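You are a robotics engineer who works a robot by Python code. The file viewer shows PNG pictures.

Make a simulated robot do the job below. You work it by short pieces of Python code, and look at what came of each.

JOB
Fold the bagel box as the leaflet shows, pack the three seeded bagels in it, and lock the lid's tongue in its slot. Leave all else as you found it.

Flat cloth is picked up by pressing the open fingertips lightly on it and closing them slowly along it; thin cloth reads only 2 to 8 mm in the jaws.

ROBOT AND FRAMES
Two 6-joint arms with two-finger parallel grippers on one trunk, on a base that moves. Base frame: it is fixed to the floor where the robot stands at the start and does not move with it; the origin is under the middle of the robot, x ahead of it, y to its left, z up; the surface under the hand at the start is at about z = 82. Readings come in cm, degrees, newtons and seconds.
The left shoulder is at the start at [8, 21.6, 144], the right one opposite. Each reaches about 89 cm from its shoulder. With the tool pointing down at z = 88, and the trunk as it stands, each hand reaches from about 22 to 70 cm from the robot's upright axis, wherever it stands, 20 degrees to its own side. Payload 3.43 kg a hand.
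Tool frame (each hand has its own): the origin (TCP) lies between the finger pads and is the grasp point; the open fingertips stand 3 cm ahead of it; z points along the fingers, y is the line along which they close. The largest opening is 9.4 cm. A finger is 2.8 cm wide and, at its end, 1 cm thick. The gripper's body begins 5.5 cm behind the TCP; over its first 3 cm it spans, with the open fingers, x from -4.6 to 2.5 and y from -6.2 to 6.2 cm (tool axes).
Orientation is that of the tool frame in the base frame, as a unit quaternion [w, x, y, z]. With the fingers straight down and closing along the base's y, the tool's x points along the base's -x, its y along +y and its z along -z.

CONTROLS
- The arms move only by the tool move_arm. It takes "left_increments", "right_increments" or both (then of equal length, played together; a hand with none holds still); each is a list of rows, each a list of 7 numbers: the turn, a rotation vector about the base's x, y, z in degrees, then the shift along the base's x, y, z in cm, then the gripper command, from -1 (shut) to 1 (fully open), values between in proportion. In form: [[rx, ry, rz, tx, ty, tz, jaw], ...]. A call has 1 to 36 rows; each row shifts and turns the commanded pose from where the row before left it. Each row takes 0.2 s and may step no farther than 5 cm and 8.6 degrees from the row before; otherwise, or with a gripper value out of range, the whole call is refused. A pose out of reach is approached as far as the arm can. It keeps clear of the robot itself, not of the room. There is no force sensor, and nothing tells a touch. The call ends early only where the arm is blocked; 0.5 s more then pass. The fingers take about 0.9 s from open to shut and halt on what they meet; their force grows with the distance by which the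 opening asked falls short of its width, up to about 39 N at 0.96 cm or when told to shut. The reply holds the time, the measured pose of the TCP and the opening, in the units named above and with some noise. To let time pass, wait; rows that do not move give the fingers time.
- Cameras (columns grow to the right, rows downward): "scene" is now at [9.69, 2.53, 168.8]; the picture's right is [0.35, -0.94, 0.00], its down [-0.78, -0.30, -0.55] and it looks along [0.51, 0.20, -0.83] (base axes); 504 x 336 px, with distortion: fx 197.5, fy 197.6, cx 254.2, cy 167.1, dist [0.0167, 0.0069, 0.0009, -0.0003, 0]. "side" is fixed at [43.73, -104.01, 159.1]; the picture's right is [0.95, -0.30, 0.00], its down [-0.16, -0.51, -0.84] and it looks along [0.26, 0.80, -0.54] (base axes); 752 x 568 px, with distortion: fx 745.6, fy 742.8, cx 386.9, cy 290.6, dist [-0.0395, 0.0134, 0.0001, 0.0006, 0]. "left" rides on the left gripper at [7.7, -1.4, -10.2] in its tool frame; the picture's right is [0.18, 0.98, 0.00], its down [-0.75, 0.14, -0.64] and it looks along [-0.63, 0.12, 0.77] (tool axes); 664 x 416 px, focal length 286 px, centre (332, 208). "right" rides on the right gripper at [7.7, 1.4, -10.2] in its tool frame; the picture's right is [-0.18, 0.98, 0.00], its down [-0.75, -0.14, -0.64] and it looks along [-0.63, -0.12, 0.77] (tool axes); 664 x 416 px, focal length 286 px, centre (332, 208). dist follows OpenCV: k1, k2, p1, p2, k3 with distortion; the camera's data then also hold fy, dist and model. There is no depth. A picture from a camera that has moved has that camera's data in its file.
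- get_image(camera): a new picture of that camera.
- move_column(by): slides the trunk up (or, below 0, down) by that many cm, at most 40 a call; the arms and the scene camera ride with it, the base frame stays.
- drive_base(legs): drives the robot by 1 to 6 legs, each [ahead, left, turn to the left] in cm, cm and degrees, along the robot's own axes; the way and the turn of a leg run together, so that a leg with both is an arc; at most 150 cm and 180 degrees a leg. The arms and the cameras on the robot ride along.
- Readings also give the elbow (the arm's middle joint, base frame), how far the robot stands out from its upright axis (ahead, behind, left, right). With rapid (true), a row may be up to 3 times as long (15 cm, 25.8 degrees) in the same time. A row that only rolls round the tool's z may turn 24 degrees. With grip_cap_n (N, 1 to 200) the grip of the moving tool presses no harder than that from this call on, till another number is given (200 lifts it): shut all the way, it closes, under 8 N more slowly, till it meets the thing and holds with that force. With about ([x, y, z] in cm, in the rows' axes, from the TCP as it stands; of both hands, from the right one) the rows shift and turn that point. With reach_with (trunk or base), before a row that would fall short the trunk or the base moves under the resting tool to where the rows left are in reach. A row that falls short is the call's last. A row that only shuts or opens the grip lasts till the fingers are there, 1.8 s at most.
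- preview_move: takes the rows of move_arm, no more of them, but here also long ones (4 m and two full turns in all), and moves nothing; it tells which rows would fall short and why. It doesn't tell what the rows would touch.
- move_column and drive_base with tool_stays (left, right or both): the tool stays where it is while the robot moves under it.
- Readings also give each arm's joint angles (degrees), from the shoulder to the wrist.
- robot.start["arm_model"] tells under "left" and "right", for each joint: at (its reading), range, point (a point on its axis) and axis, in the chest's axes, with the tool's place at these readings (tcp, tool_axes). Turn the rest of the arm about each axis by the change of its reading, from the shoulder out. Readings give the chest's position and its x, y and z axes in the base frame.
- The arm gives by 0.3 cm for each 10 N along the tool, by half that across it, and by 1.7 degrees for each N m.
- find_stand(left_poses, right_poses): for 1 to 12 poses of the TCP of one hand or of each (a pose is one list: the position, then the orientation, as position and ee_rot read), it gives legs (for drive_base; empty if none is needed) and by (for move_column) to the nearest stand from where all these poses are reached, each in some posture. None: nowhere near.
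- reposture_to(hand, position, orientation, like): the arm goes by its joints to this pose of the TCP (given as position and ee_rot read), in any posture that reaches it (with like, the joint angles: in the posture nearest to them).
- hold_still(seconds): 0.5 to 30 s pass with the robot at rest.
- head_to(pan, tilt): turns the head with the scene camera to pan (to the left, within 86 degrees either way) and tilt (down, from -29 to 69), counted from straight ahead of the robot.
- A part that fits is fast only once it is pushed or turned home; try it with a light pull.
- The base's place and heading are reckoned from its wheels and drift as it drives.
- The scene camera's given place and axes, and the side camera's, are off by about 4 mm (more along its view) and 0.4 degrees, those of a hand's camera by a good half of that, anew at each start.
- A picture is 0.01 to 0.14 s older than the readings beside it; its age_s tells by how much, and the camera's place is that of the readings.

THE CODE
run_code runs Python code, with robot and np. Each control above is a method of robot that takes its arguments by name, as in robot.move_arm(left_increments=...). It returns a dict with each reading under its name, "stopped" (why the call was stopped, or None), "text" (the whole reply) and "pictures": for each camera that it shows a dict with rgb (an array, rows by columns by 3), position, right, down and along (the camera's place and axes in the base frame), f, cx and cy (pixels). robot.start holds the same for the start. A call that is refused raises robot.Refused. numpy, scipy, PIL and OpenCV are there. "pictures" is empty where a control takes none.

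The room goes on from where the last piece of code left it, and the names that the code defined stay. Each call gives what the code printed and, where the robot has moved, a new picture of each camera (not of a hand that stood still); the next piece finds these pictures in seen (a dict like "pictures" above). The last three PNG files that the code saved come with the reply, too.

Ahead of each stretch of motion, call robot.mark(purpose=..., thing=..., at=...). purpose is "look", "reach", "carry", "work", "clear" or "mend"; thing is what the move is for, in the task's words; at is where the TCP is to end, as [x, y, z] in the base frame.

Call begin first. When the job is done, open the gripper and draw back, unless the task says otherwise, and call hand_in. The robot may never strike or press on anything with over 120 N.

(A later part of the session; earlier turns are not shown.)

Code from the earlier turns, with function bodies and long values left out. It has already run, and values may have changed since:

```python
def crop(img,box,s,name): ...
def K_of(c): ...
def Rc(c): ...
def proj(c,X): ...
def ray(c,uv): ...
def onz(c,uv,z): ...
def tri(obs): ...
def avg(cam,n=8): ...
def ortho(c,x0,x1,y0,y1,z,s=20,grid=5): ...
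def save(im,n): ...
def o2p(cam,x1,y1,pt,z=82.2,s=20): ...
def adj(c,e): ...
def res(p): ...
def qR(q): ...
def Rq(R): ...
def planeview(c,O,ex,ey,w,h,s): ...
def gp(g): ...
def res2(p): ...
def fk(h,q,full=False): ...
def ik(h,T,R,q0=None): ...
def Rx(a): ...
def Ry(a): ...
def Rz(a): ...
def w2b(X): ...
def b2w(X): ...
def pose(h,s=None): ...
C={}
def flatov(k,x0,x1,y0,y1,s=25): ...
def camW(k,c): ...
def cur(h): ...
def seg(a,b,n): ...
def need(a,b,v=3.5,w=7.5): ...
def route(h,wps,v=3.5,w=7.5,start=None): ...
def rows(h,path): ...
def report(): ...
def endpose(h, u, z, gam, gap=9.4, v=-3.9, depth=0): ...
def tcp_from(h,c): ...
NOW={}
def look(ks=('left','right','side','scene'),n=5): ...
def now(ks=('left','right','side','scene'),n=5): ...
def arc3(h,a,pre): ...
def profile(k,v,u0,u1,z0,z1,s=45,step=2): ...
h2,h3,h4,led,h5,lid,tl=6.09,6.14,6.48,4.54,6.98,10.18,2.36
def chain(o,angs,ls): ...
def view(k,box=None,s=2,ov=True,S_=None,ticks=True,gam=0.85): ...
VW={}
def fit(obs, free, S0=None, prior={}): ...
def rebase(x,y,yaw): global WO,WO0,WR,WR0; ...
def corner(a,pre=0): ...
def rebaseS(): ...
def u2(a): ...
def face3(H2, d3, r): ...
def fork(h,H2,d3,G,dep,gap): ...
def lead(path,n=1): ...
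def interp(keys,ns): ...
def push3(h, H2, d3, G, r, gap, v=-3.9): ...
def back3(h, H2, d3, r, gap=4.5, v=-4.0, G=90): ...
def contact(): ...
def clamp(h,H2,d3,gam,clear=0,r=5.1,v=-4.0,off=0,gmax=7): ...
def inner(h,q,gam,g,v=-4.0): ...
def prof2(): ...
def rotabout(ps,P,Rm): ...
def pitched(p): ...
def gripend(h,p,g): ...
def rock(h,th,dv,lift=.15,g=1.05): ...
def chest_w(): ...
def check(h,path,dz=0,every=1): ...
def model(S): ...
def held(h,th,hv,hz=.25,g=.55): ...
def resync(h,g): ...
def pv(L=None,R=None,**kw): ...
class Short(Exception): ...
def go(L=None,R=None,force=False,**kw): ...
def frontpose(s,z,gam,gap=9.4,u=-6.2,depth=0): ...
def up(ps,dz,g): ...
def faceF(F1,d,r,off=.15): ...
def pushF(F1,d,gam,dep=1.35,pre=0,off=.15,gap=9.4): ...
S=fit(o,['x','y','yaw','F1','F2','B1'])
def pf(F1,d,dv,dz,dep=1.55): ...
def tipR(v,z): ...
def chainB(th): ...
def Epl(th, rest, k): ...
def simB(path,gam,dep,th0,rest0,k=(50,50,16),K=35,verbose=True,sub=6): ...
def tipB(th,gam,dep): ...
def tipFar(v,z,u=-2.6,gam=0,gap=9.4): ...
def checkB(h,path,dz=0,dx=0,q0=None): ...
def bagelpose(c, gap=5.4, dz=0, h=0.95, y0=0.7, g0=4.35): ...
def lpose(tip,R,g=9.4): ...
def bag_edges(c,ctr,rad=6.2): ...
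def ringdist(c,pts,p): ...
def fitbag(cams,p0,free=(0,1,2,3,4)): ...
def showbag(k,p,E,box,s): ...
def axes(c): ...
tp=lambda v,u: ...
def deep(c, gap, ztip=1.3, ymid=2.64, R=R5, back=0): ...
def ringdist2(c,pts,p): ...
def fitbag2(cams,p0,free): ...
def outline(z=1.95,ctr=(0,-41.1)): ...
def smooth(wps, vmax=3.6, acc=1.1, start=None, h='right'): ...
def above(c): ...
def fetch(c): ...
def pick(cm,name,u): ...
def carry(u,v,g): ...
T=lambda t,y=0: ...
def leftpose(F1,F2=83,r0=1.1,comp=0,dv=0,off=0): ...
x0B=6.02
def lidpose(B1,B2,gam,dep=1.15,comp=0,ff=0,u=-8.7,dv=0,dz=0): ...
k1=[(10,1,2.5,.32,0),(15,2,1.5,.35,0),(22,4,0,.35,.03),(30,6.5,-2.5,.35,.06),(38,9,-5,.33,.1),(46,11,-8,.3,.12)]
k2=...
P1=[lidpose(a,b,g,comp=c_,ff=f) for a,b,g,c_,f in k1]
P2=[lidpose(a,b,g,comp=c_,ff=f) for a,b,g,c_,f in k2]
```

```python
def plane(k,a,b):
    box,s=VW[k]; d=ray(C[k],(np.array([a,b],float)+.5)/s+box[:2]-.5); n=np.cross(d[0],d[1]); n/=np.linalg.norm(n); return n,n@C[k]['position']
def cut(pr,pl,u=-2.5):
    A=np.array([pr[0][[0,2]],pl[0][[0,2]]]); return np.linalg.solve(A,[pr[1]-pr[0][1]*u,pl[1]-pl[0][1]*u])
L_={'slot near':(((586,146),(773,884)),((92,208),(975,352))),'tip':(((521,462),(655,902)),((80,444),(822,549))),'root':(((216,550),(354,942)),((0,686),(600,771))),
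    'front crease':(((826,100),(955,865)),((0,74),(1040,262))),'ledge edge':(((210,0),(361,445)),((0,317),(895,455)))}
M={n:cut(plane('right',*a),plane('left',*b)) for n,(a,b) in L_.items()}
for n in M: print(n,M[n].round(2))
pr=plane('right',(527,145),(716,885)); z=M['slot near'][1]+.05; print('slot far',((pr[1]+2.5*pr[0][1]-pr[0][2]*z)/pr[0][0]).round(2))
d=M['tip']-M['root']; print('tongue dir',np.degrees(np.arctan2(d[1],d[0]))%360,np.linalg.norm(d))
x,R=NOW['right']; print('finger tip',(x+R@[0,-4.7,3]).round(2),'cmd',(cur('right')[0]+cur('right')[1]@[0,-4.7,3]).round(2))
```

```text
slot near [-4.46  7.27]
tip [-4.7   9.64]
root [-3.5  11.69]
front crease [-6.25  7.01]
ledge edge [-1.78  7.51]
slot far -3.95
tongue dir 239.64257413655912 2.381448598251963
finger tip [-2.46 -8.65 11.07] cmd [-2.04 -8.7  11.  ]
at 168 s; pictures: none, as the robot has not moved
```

```python
x,R,g=cur('right')
robot.mark(purpose='work',thing="lid's tongue into its slot",at=list(w2b(x+[-.7,0,-4.0])))
go(None,[(x+[0,0,-.7],R,g),(x+[0.02,0,-1.45],R,g)])
now(n=12)
save(view('right',(250,160,370,270),s=9,ov=False),'a.png'); save(view('left',(0,100,190,250),s=5.5,ov=False,gam=.7),'b.png'); save(view('side',(205,235,285,300),s=12,ov=False),'c.png')
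```

```text
t 169.0 chest [10.55, 12.54, 136.42]
left at [-7.59 10.94  9.2 ] err [-0.06 -0.26  0.59] rot err [-0.4 -0.5  0. ] gap 9.36 / 9.4 q [-34.5, -16.6, 0.0, 128.1, -18.0, -86.8, 35.4]
right at [-7.84 -8.56 11.21] err [-0.4   0.14  0.35] rot err [ 0.2 -0.2 -0.1] gap 9.41 / 9.4 q [-22.3, -10.6, 0.0, 129.8, -6.0, -100.8, -73.3]
left tcp [-7.57 11.05  9.18] err [-0.04 -0.15  0.58] rot [-0.39 -0.41 -0.04] tip+y [-6.05 15.71  6.57] tip-y [-6.05  6.35  6.63]
right tcp [-7.82 -8.62 10.87] err [-0.38  0.08  0.02] rot [ 0.3  -0.16 -0.05] tip+y [-11.28  -8.6    6.5 ] tip-y [-2.39 -8.62  9.58]
at 169 s; pictures: scene, right, side, a.png, b.png, c.png
```

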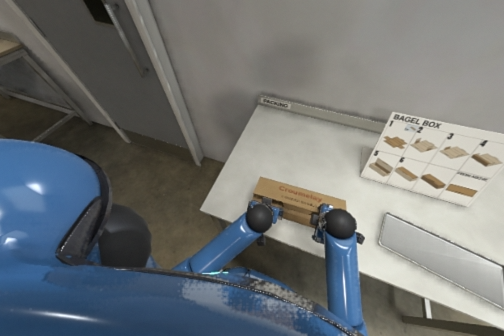

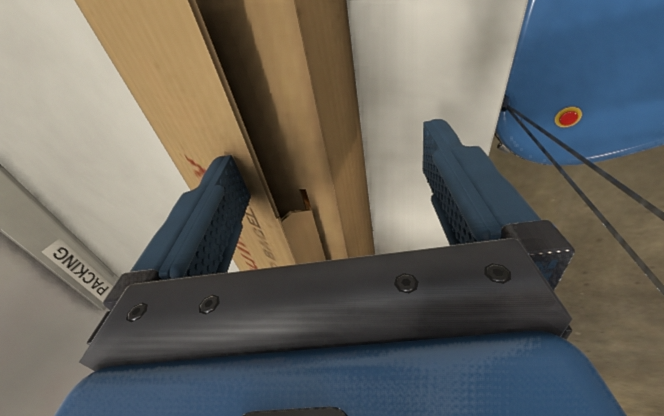

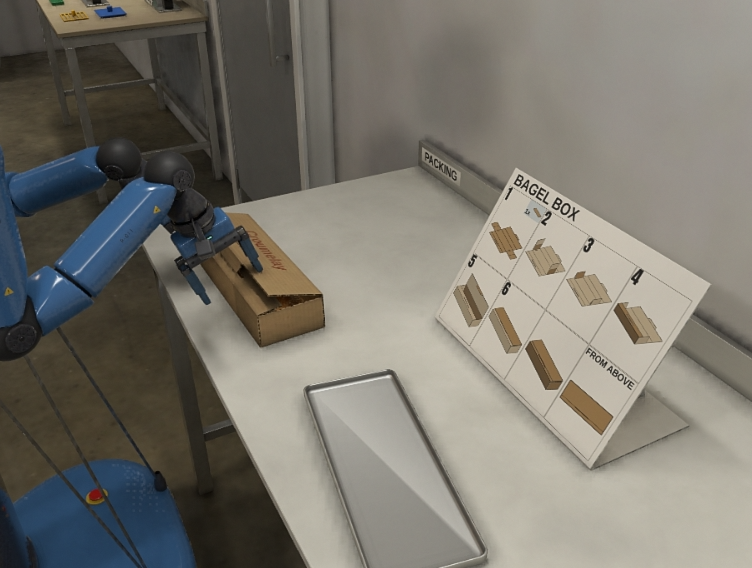

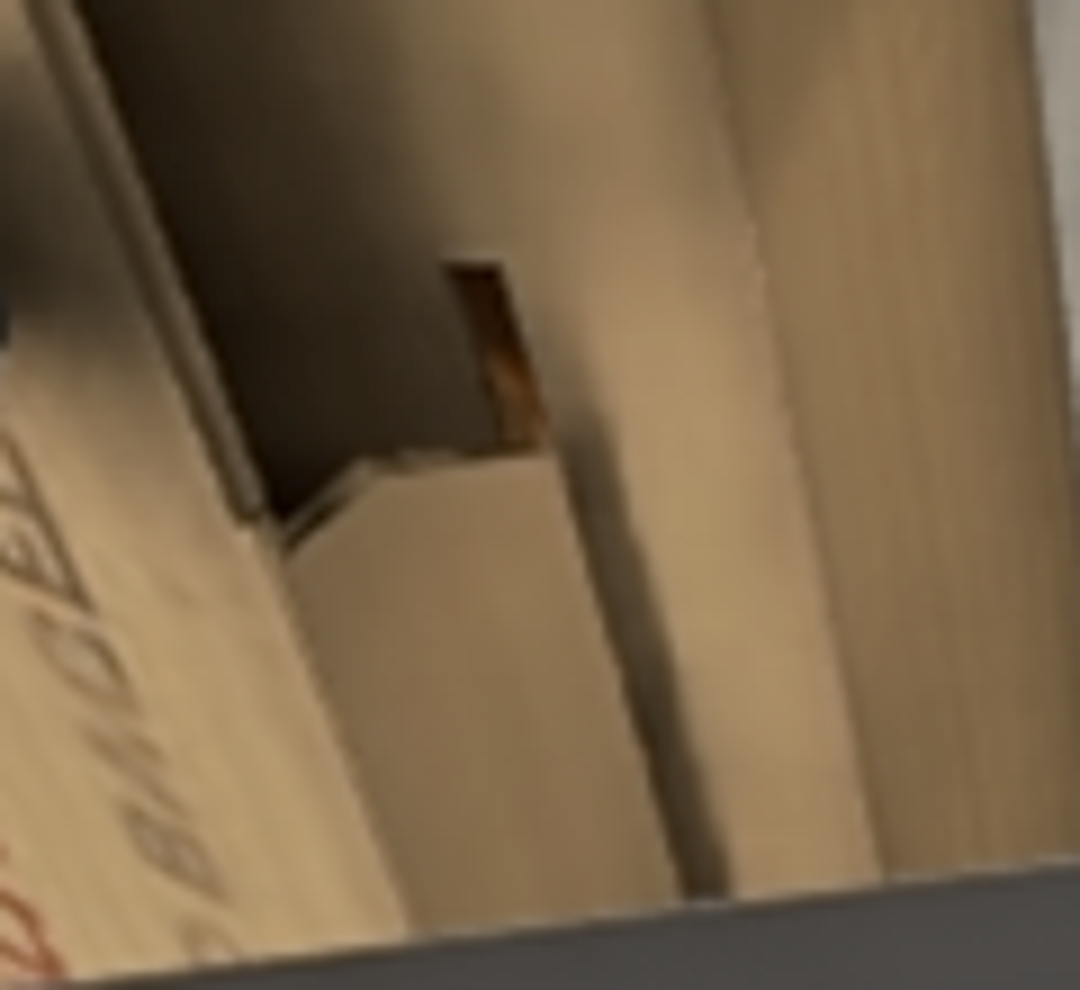

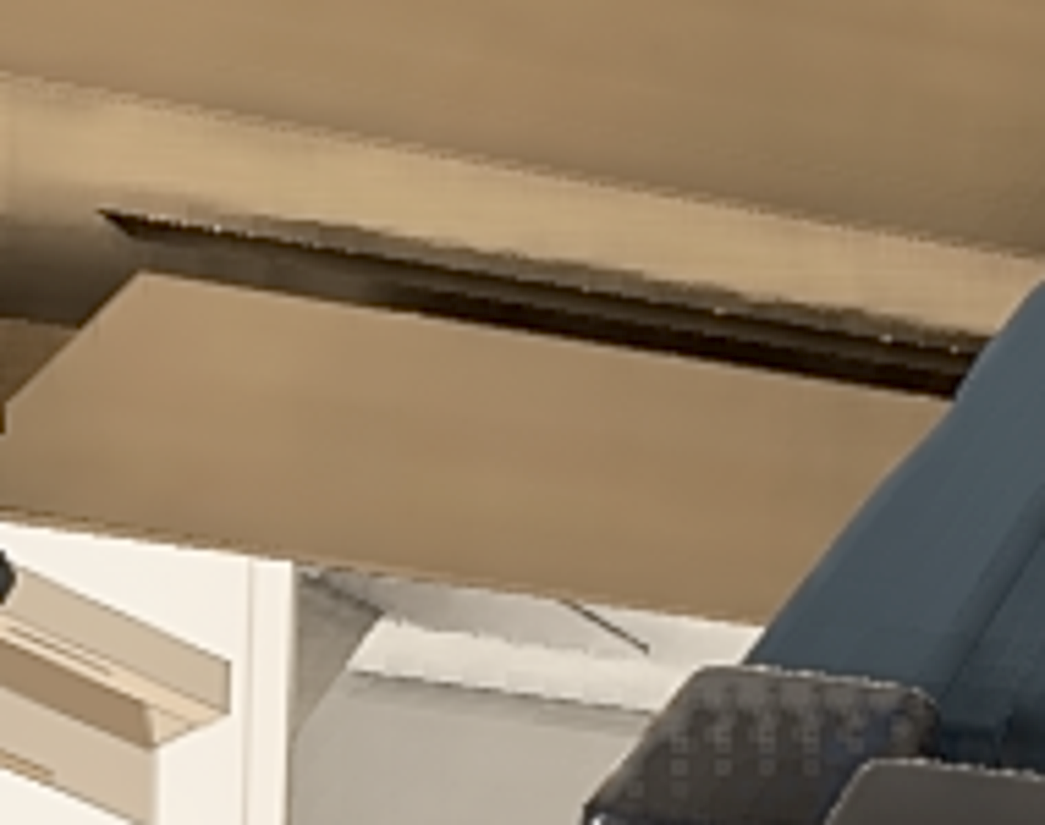

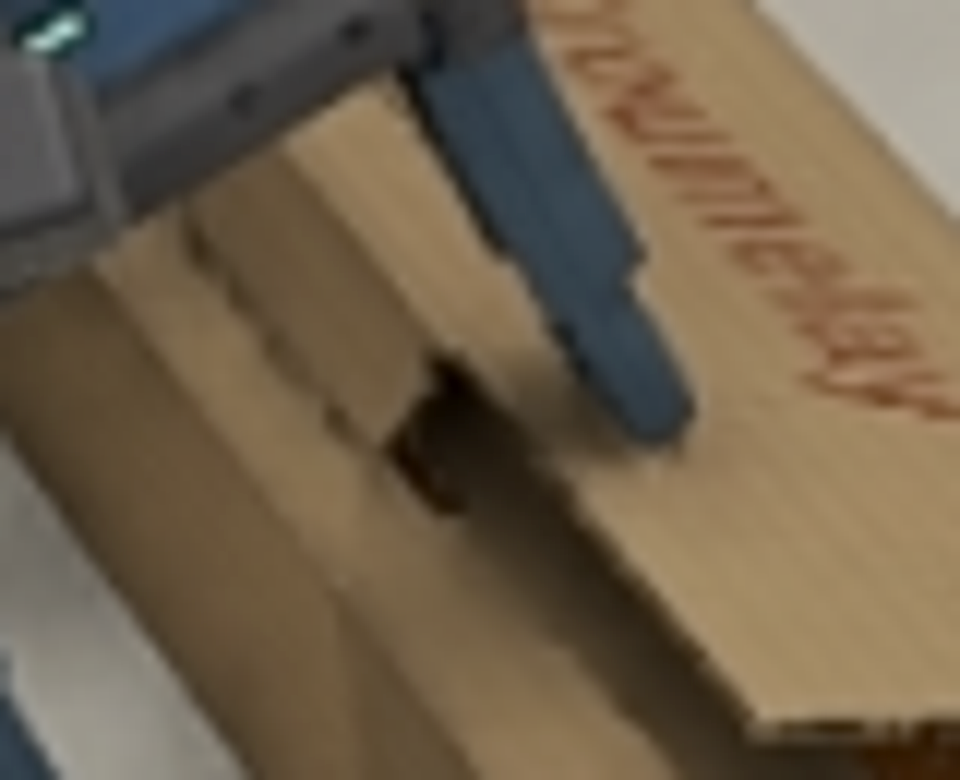

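```python
print(cur('left'));print(cur('right'))
print(S)
```

```text
(array([-7.53301358, 11.2       ,  8.60609609]), array([[-8.66025404e-01,  3.66505869e-17,  5.00000000e-01],
       [-1.78472172e-17,  1.00000000e+00,  1.86596275e-17],
       [-5.00000000e-01,  0.00000000e+00, -8.66025404e-01]]), 9.4)
(array([-7.44219002, -8.7       , 10.85804608]), array([[-2.24380863e-16, -9.45518576e-01,  3.25568154e-01],
       [-1.00000000e+00,  1.42487617e-16,  2.58691495e-17],
       [-7.22906522e-17, -3.25568154e-01, -9.45518576e-01]]), 9.4)
{'x': 0.15, 'y': 0, 'yaw': 0, 'z': 0, 'L2': 90, 'L3': 169, 'R2': 90, 'R3': 169, 'F1': 91, 'F2': 84, 'B1': 90.5, 'B2': 63, 'B3': 90, 'pit': 0}
at 169 s; pictures: none, as the robot has not moved
```

```python
now(n=8)
ir=view('right',(250,160,370,270),9,ov=False); il=view('left',(0,100,190,250),5.5,ov=False)
print('tip',cut(plane('right',(552,456),(684,898)),plane('left',(140,270),(950,400))))
print('slot near',cut(plane('right',(503,263),(550,440)),plane('left',(92,208),(975,352))))
print('crease',cut(plane('right',(705,0),(886,880)),plane('left',(0,74),(1040,262))))
save(ir,'a.png'); save(il,'b.png'); save(view('side',None,1.5,ov=False),'c.png')
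```

```text
left tcp [-7.57 11.05  9.18] err [-0.04 -0.15  0.58] rot [-0.39 -0.41 -0.04] tip+y [-6.05 15.71  6.57] tip-y [-6.05  6.35  6.63]
right tcp [-7.82 -8.62 10.87] err [-0.38  0.08  0.02] rot [ 0.3  -0.16 -0.05] tip+y [-11.28  -8.6    6.5 ] tip-y [-2.39 -8.62  9.58]
tip [-4.7952686   7.96317171]
slot near [-4.2684549   7.19293556]
crease [-6.15469865  6.96541832]
at 169 s; pictures: a.png, b.png, c.png
```

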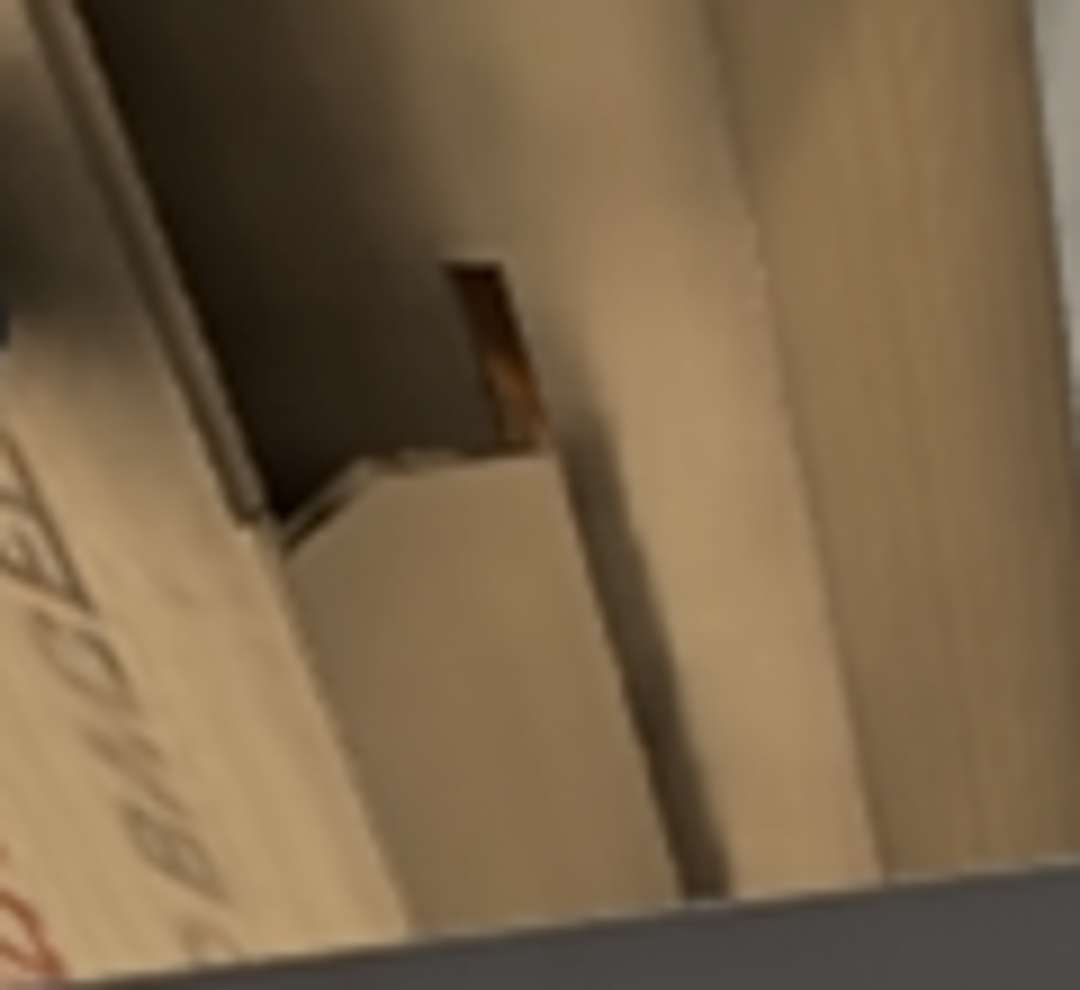

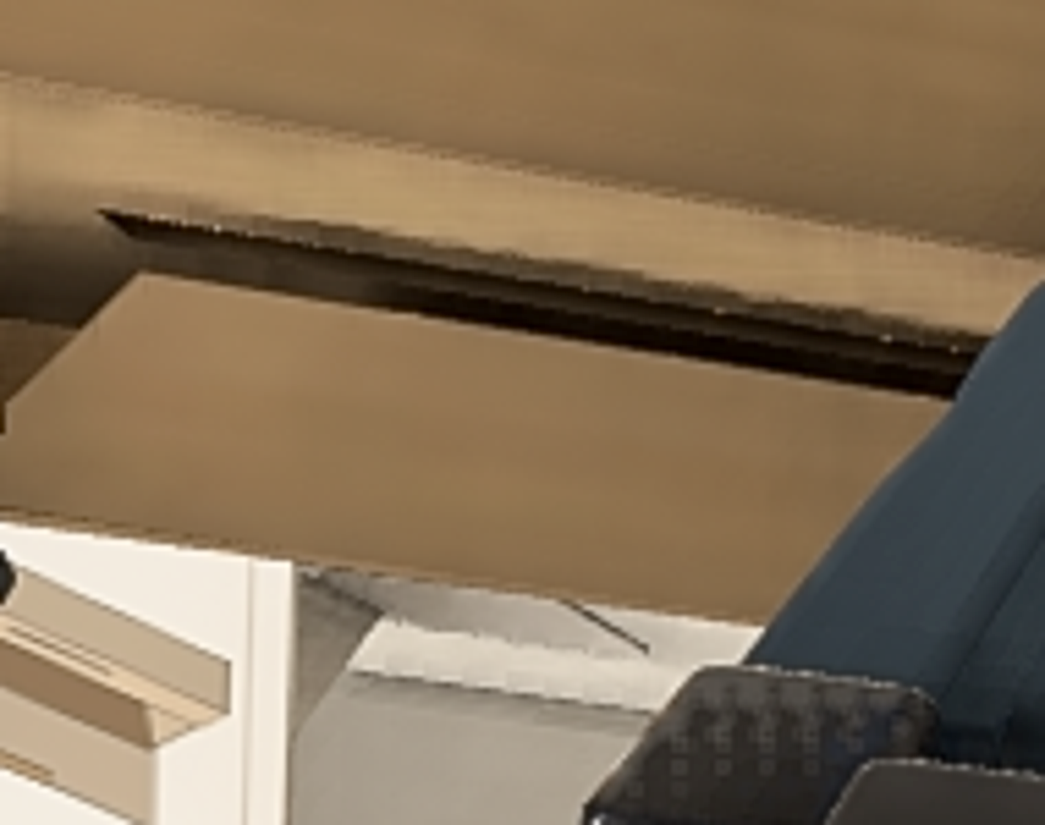

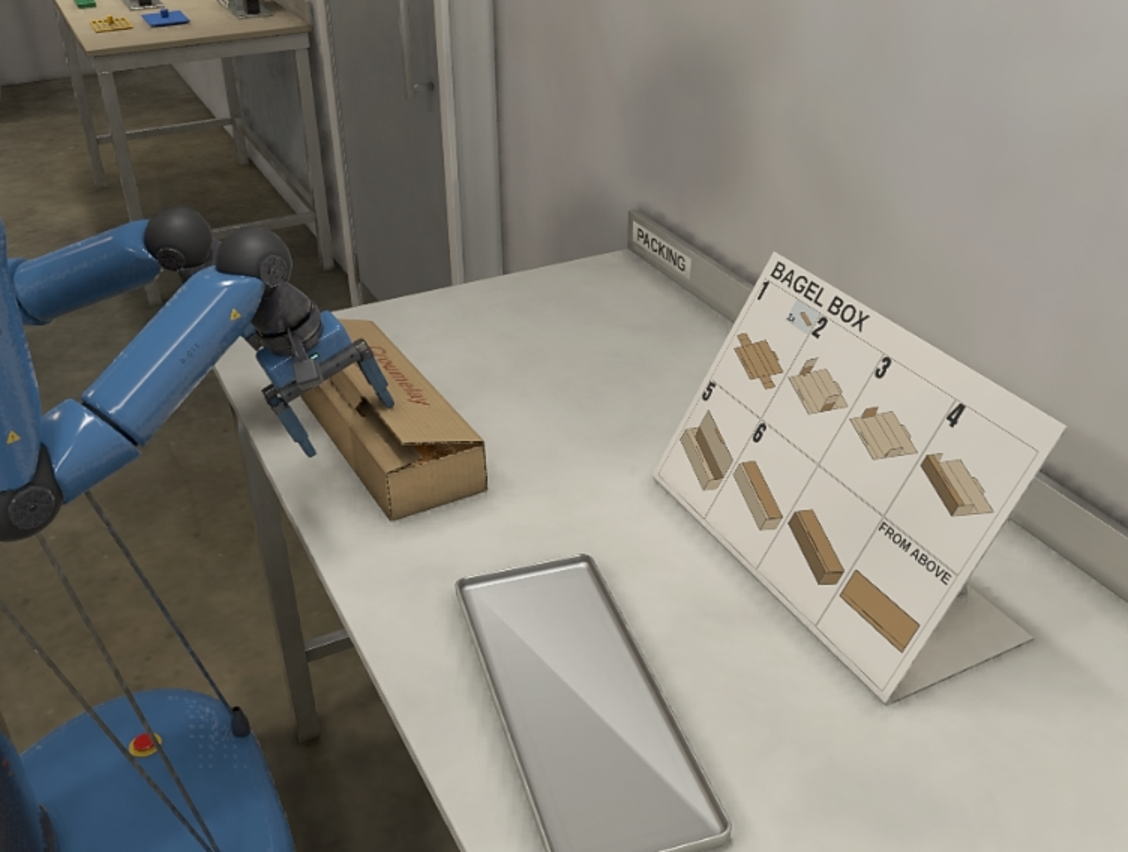

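```python
p,R,g=cur('right')
robot.mark(purpose='work',thing="lid's tongue into its slot",at=list(w2b(p+[0.6,0,-0.35])))
go(None,[(p+[0.35,0,-0.1],R,g),(p+[0.6,0,-0.35],R,g)])
now(n=8)
ir=view('right',(250,160,370,270),9,ov=False); il=view('left',(0,100,190,250),5.5,ov=False)
save(ir,'a.png'); save(il,'b.png')
```

```text
t 169.7 chest [10.53, 12.56, 136.42]
left at [-7.59 10.95  9.2 ] err [-0.05 -0.25  0.59] rot err [-0.4 -0.5  0.1] gap 9.36 / 9.4 q [-34.6, -16.6, 0.0, 128.1, -18.0, -86.8, 35.4]
right at [-7.21 -8.55 10.96] err [-0.37  0.15  0.45] rot err [ 0.2 -0.2  0.1] gap 9.41 / 9.4 q [-21.8, -9.8, 0.0, 128.6, -5.8, -100.4, -73.8]
left tcp [-7.57 11.05  9.19] err [-0.04 -0.15  0.58] rot [-0.42 -0.42 -0.03] tip+y [-6.05 15.71  6.56] tip-y [-6.05  6.35  6.63]
right tcp [-7.21 -8.53 10.57] err [-0.37  0.17  0.06] rot [ 0.28 -0.11  0.15] tip+y [-10.68  -8.52   6.19] tip-y [-1.79 -8.51  9.27]
at 170 s; pictures: scene, right, side, a.png, b.png
```

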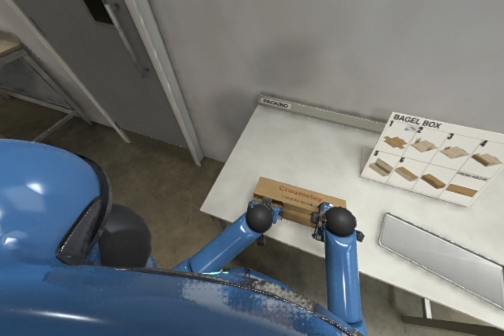

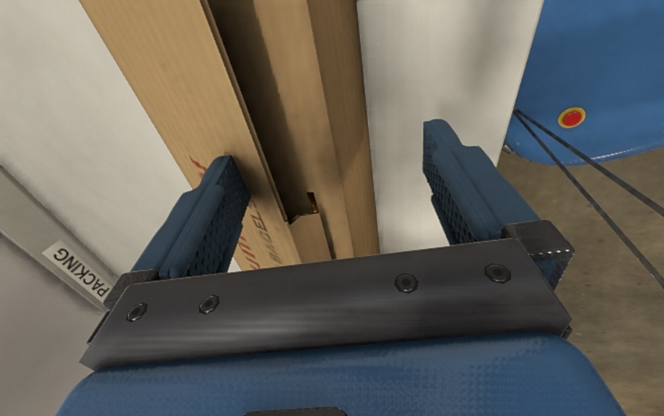

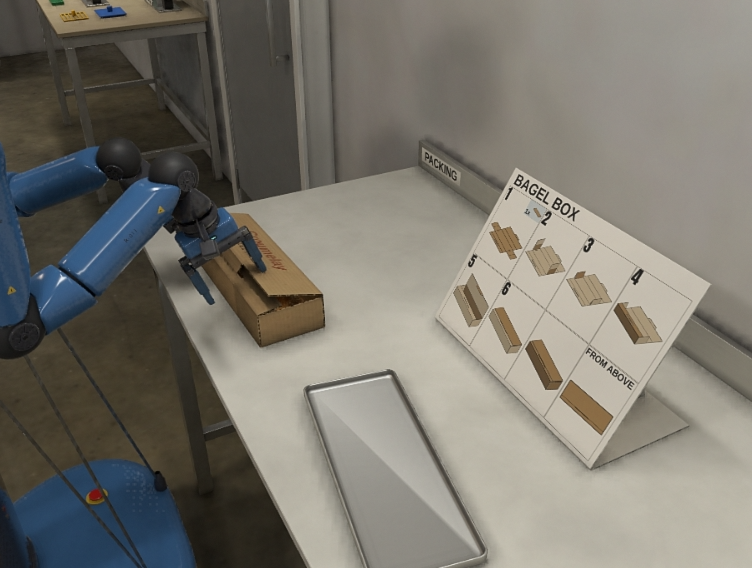

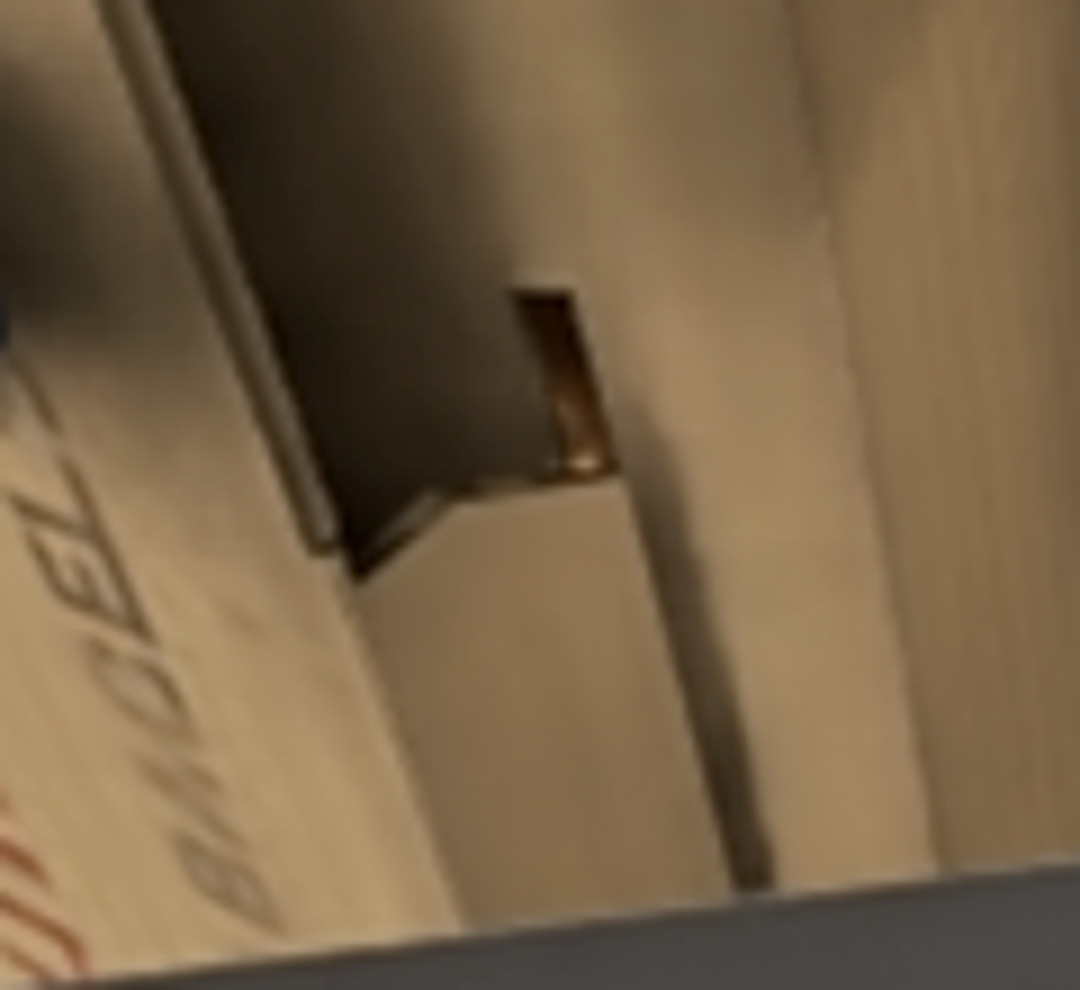

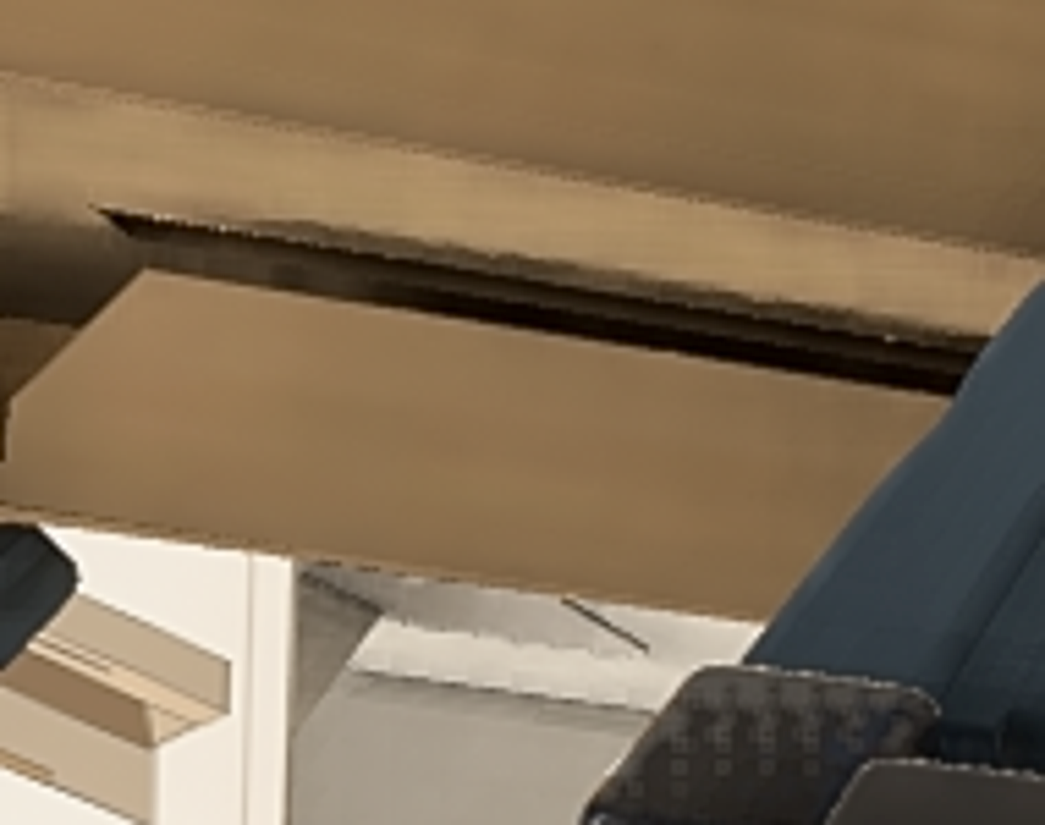

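```python
print('tip',cut(plane('right',(622,478),(735,890)),plane('left',(147,267),(950,396))))
print('slot near',cut(plane('right',(572,292),(615,468)),plane('left',(90,205),(975,352))))
print('crease',cut(plane('right',(788,0),(945,872)),plane('left',(0,74),(1040,262))))
print('root',cut(plane('right',(355,585),(470,925)),plane('left',(0,510),(760,622))))
save(view('side',(170,190,350,360),6,ov=False),'a.png'); save(view('left',None,1.7,ov=False),'b.png'); save(view('right',None,1.7,ov=False),'c.png')
```

```text
tip [-4.89484565  7.97149311]
slot near [-4.3633188  7.2256245]
crease [-6.28601153  7.04094154]
root [-4.16599171 10.23681351]
at 170 s; pictures: a.png, b.png, c.png
```

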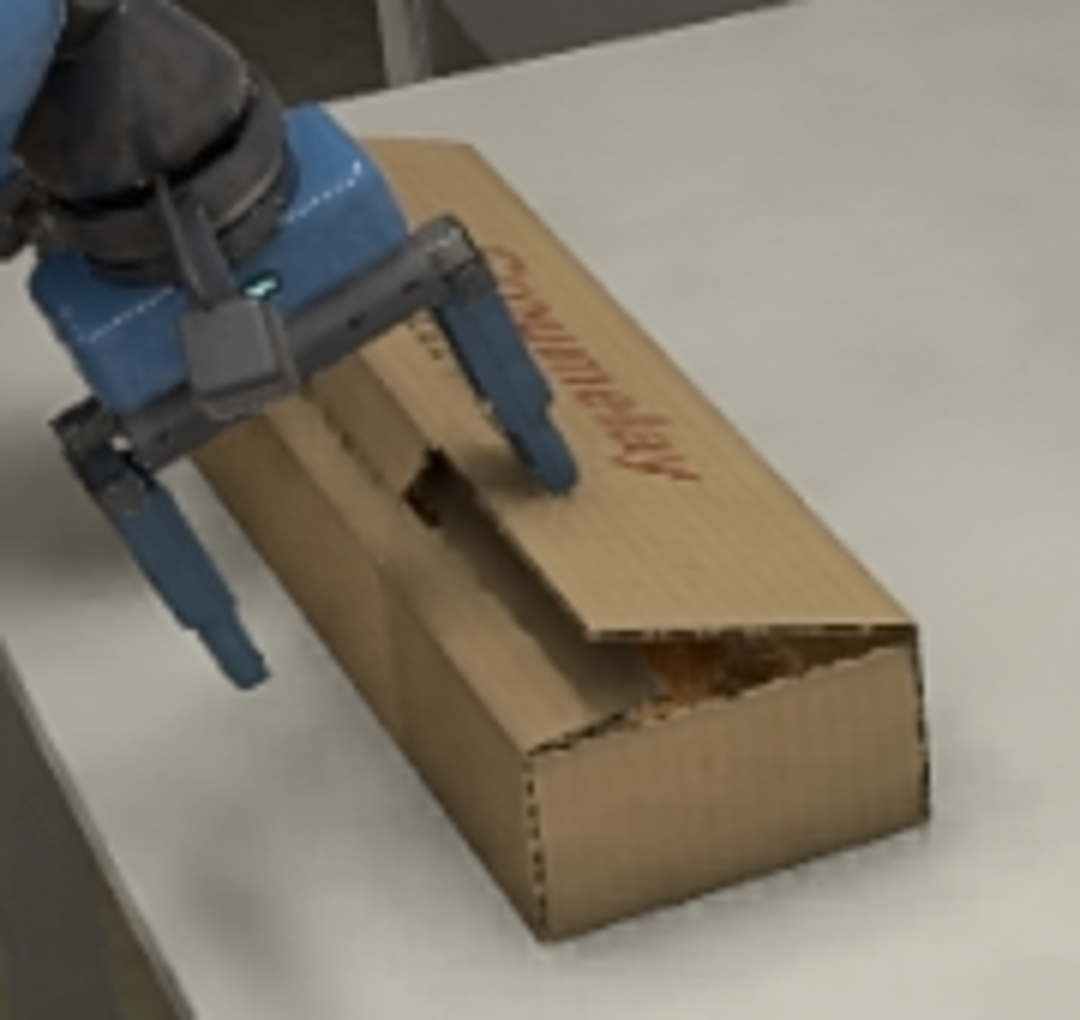

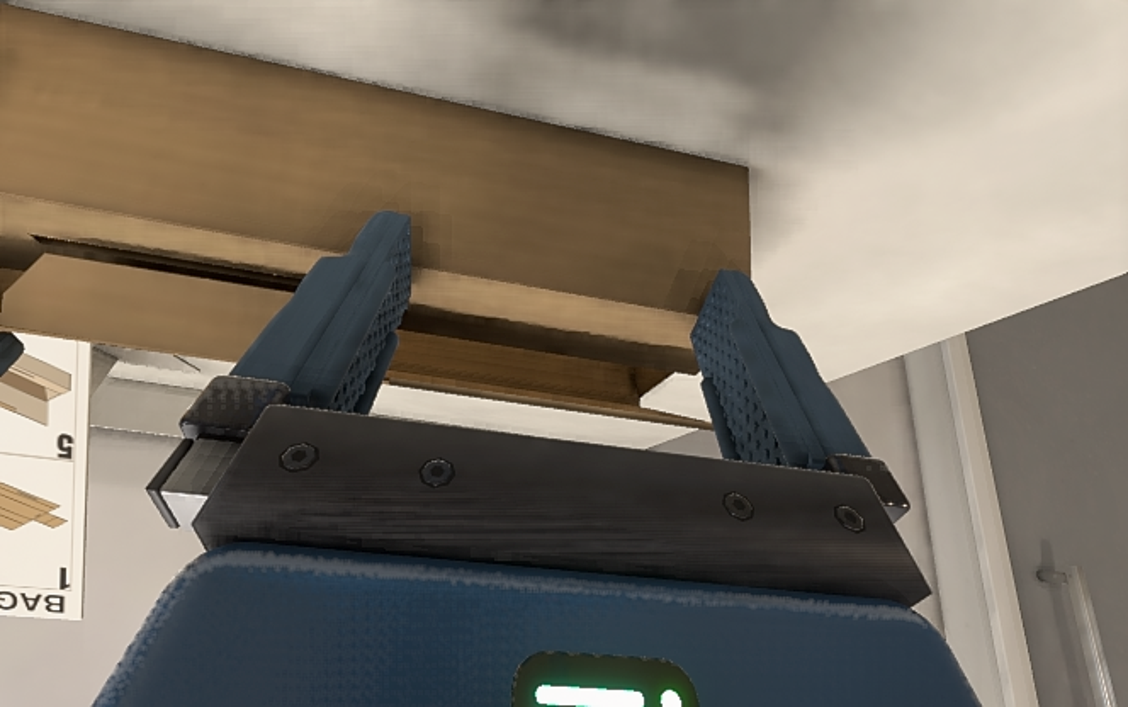

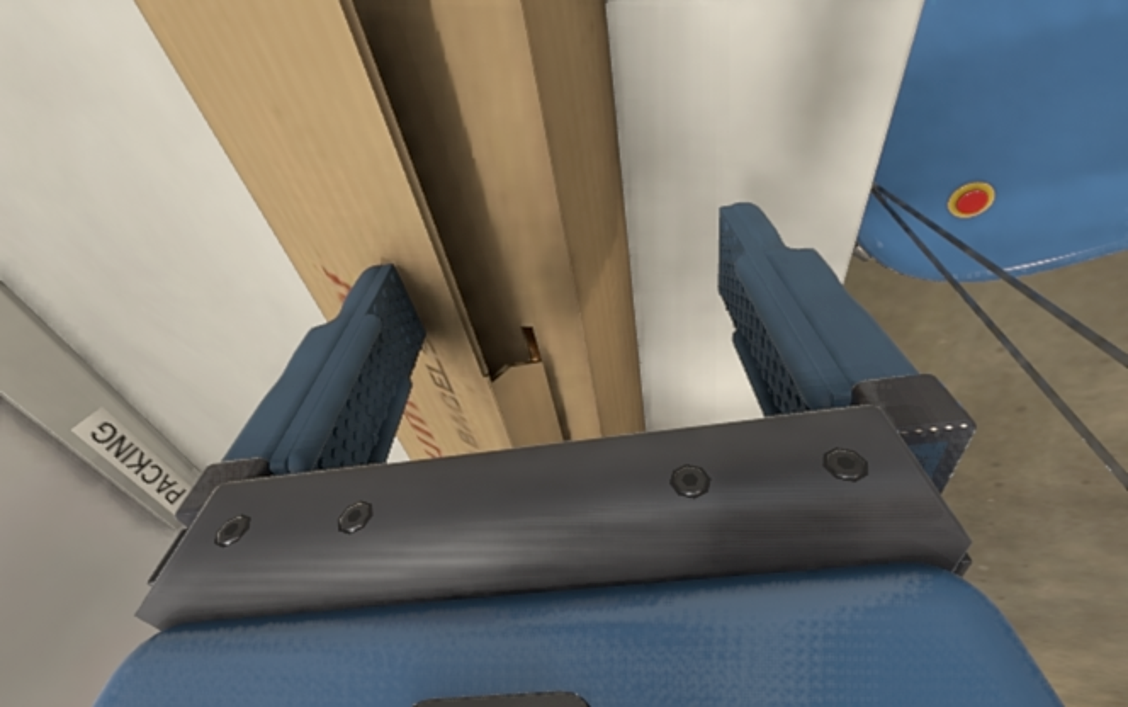

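```python
p,R,g=cur('right'); pl,Rl,gl=cur('left')
robot.mark(purpose='work',thing="slot under the lid's tongue",at=list(w2b(pl+[-0.75,0,0])))
go([(pl+[-0.4,0,0],Rl,gl),(pl+[-0.75,0,0],Rl,gl)],[(p+[-0.03,0,-0.1],R,g),(p+[-0.07,0,-0.25],R,g)])
now(n=8)
ir=view('right',(250,160,370,270),9,ov=False); il=view('left',(0,100,190,250),5.5,ov=False)
save(ir,'a.png'); save(il,'b.png')
```

```text
t 170.4 chest [10.53, 12.56, 136.42]
left at [-8.38 10.99  9.21] err [-0.09 -0.21  0.6 ] rot err [-0.3 -0.3  0.3] gap 9.37 / 9.4 q [-35.7, -17.6, 0.0, 128.8, -18.5, -86.9, 36.6]
right at [-7.27 -8.59 10.6 ] err [-0.36  0.11  0.34] rot err [ 0.1 -0.3  0.1] gap 9.41 / 9.4 q [-21.9, -10.1, 0.0, 128.2, -5.9, -99.8, -73.6]
left tcp [-8.27 11.04  9.09] err [ 0.01 -0.16  0.49] rot [-0.21 -0.43  0.23] tip+y [-6.77 15.72  6.49] tip-y [-6.73  6.35  6.52]
right tcp [-7.19 -8.58 10.27] err [-0.28  0.12  0.02] rot [ 0.27 -0.2   0.03] tip+y [-10.65  -8.56   5.89] tip-y [-1.76 -8.57  8.99]
at 170 s; pictures: scene, right, left, side, a.png, b.png
```

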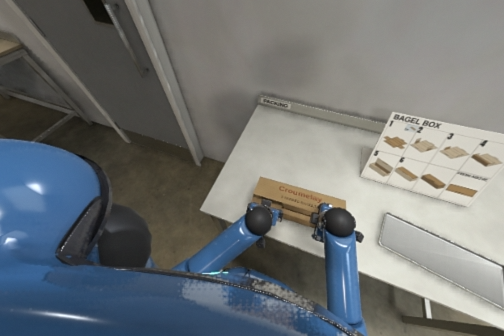

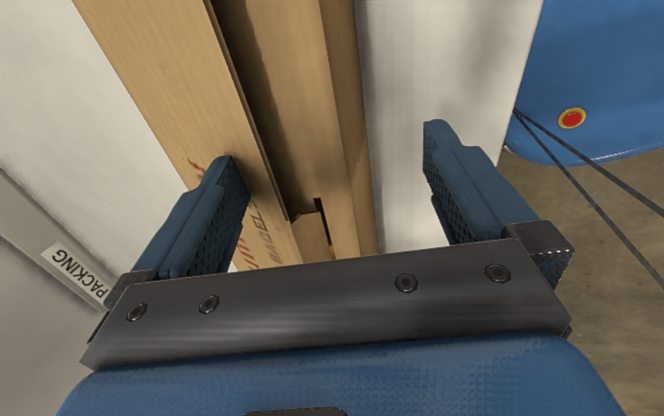

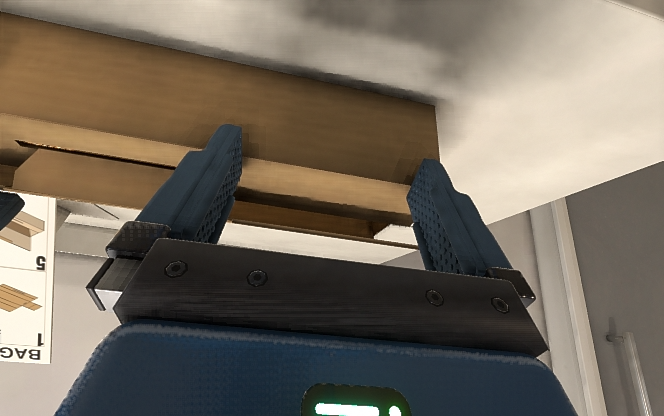

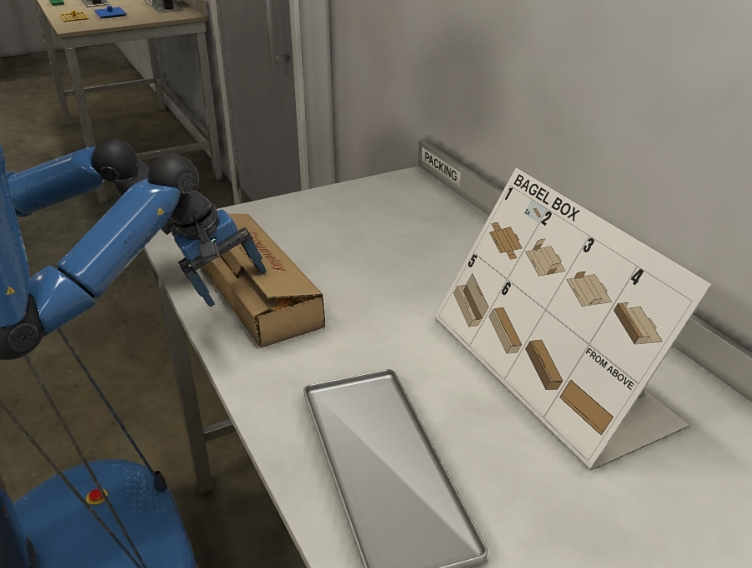

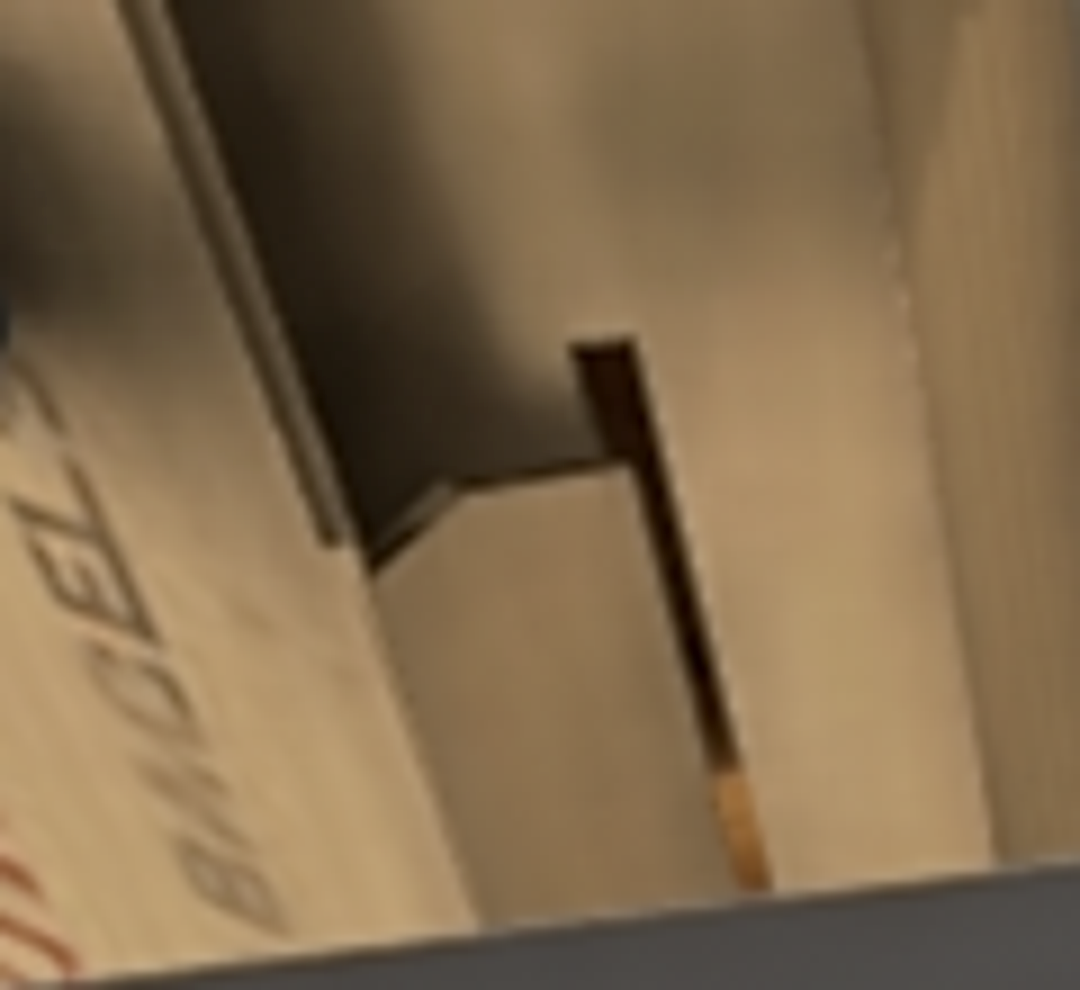

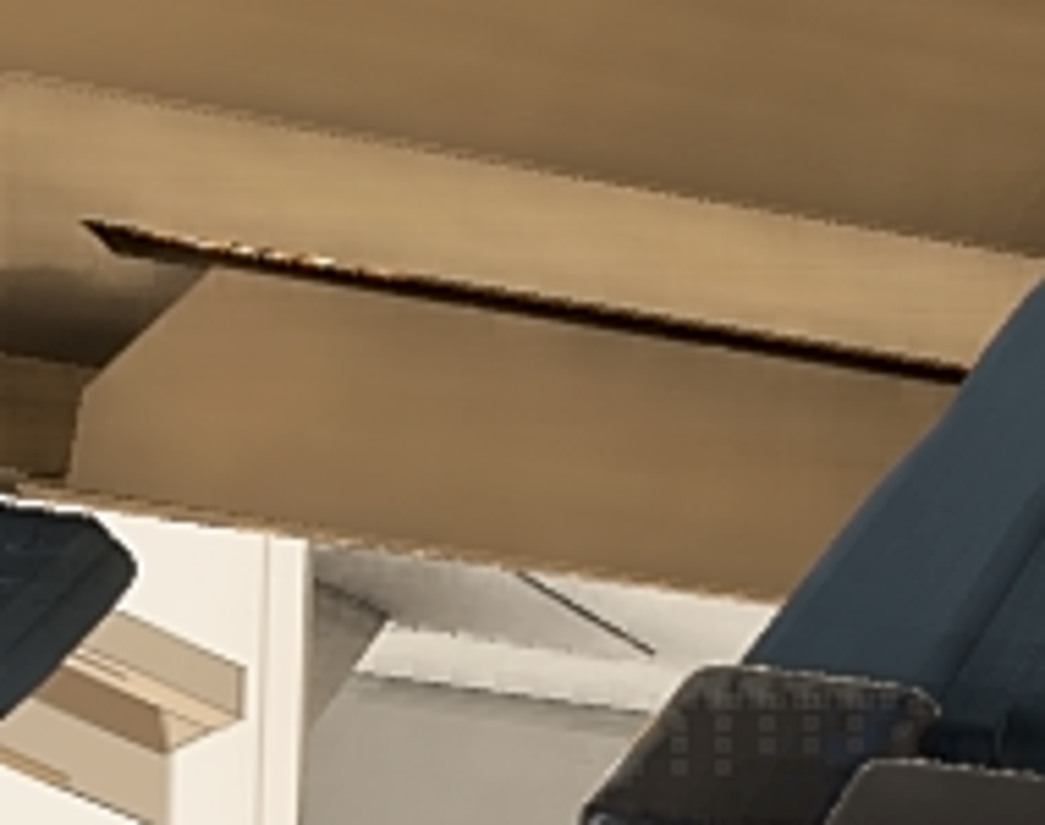

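```python
print('tip',cut(plane('right',(628,462),(737,890)),plane('left',(210,268),(960,385))))
print('slot near',cut(plane('right',(634,338),(773,885)),plane('left',(82,219),(965,370))))
print('slot far',cut(plane('right',(570,345),(603,458)),plane('left',(112,254),(205,266))))
print('crease',cut(plane('right',(855,0),(1000,865)),plane('left',(0,72),(1040,262))))
print('root',cut(plane('right',(370,575),(487,925)),plane('left',(65,488),(770,595))))
```

```text
tip [-4.72794951  7.39288256]
slot near [-4.94884633  7.23642781]
slot far [-4.48915825  7.20969751]
crease [-6.71741215  6.77807593]
root [-3.99719193  9.60195871]
at 170 s; pictures: none, as the robot has not moved
```

```python
p,R,g=cur('right'); pl,Rl,gl=cur('left')
robot.mark(purpose='work',thing="lid's tongue into its slot",at=list(w2b(p+[-0.1,0,-0.7])))
go([(pl+[0.04,0,0],Rl,gl),(pl+[0.15,0,0],Rl,gl)],[(p+[-0.06,0,-0.35],R,g),(p+[-0.11,0,-0.7],R,g)])
now(n=8)
ir=view('right',(250,160,370,270),9,ov=False); il=view('left',(0,100,190,250),5.5,ov=False)
save(ir,'a.png'); save(il,'b.png')
```

```text
t 171.3 chest [10.53, 12.56, 136.42]
left at [-8.32 10.97  9.05] err [-0.19 -0.23  0.44] rot err [-0.4 -0.3  0.2] gap 9.37 / 9.4 q [-35.5, -17.4, 0.0, 128.7, -18.4, -87.0, 36.3]
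right at [-7.26 -8.65  9.9 ] err [-0.24  0.05  0.34] rot err [ 0.2 -0.3 -0.1] gap 9.41 / 9.4 q [-22.1, -10.6, 0.0, 127.5, -5.9, -98.6, -73.4]
left tcp [-8.27 11.03  9.06] err [-0.14 -0.17  0.46] rot [-0.27 -0.38  0.16] tip+y [-6.77 15.71  6.45] tip-y [-6.74  6.34  6.5 ]
right tcp [-7.35 -8.56  9.6 ] err [-0.33  0.14  0.04] rot [ 0.3  -0.23 -0.08] tip+y [-10.81  -8.54   5.22] tip-y [-1.92 -8.56  8.32]
at 171 s; pictures: scene, right, side, a.png, b.png
```

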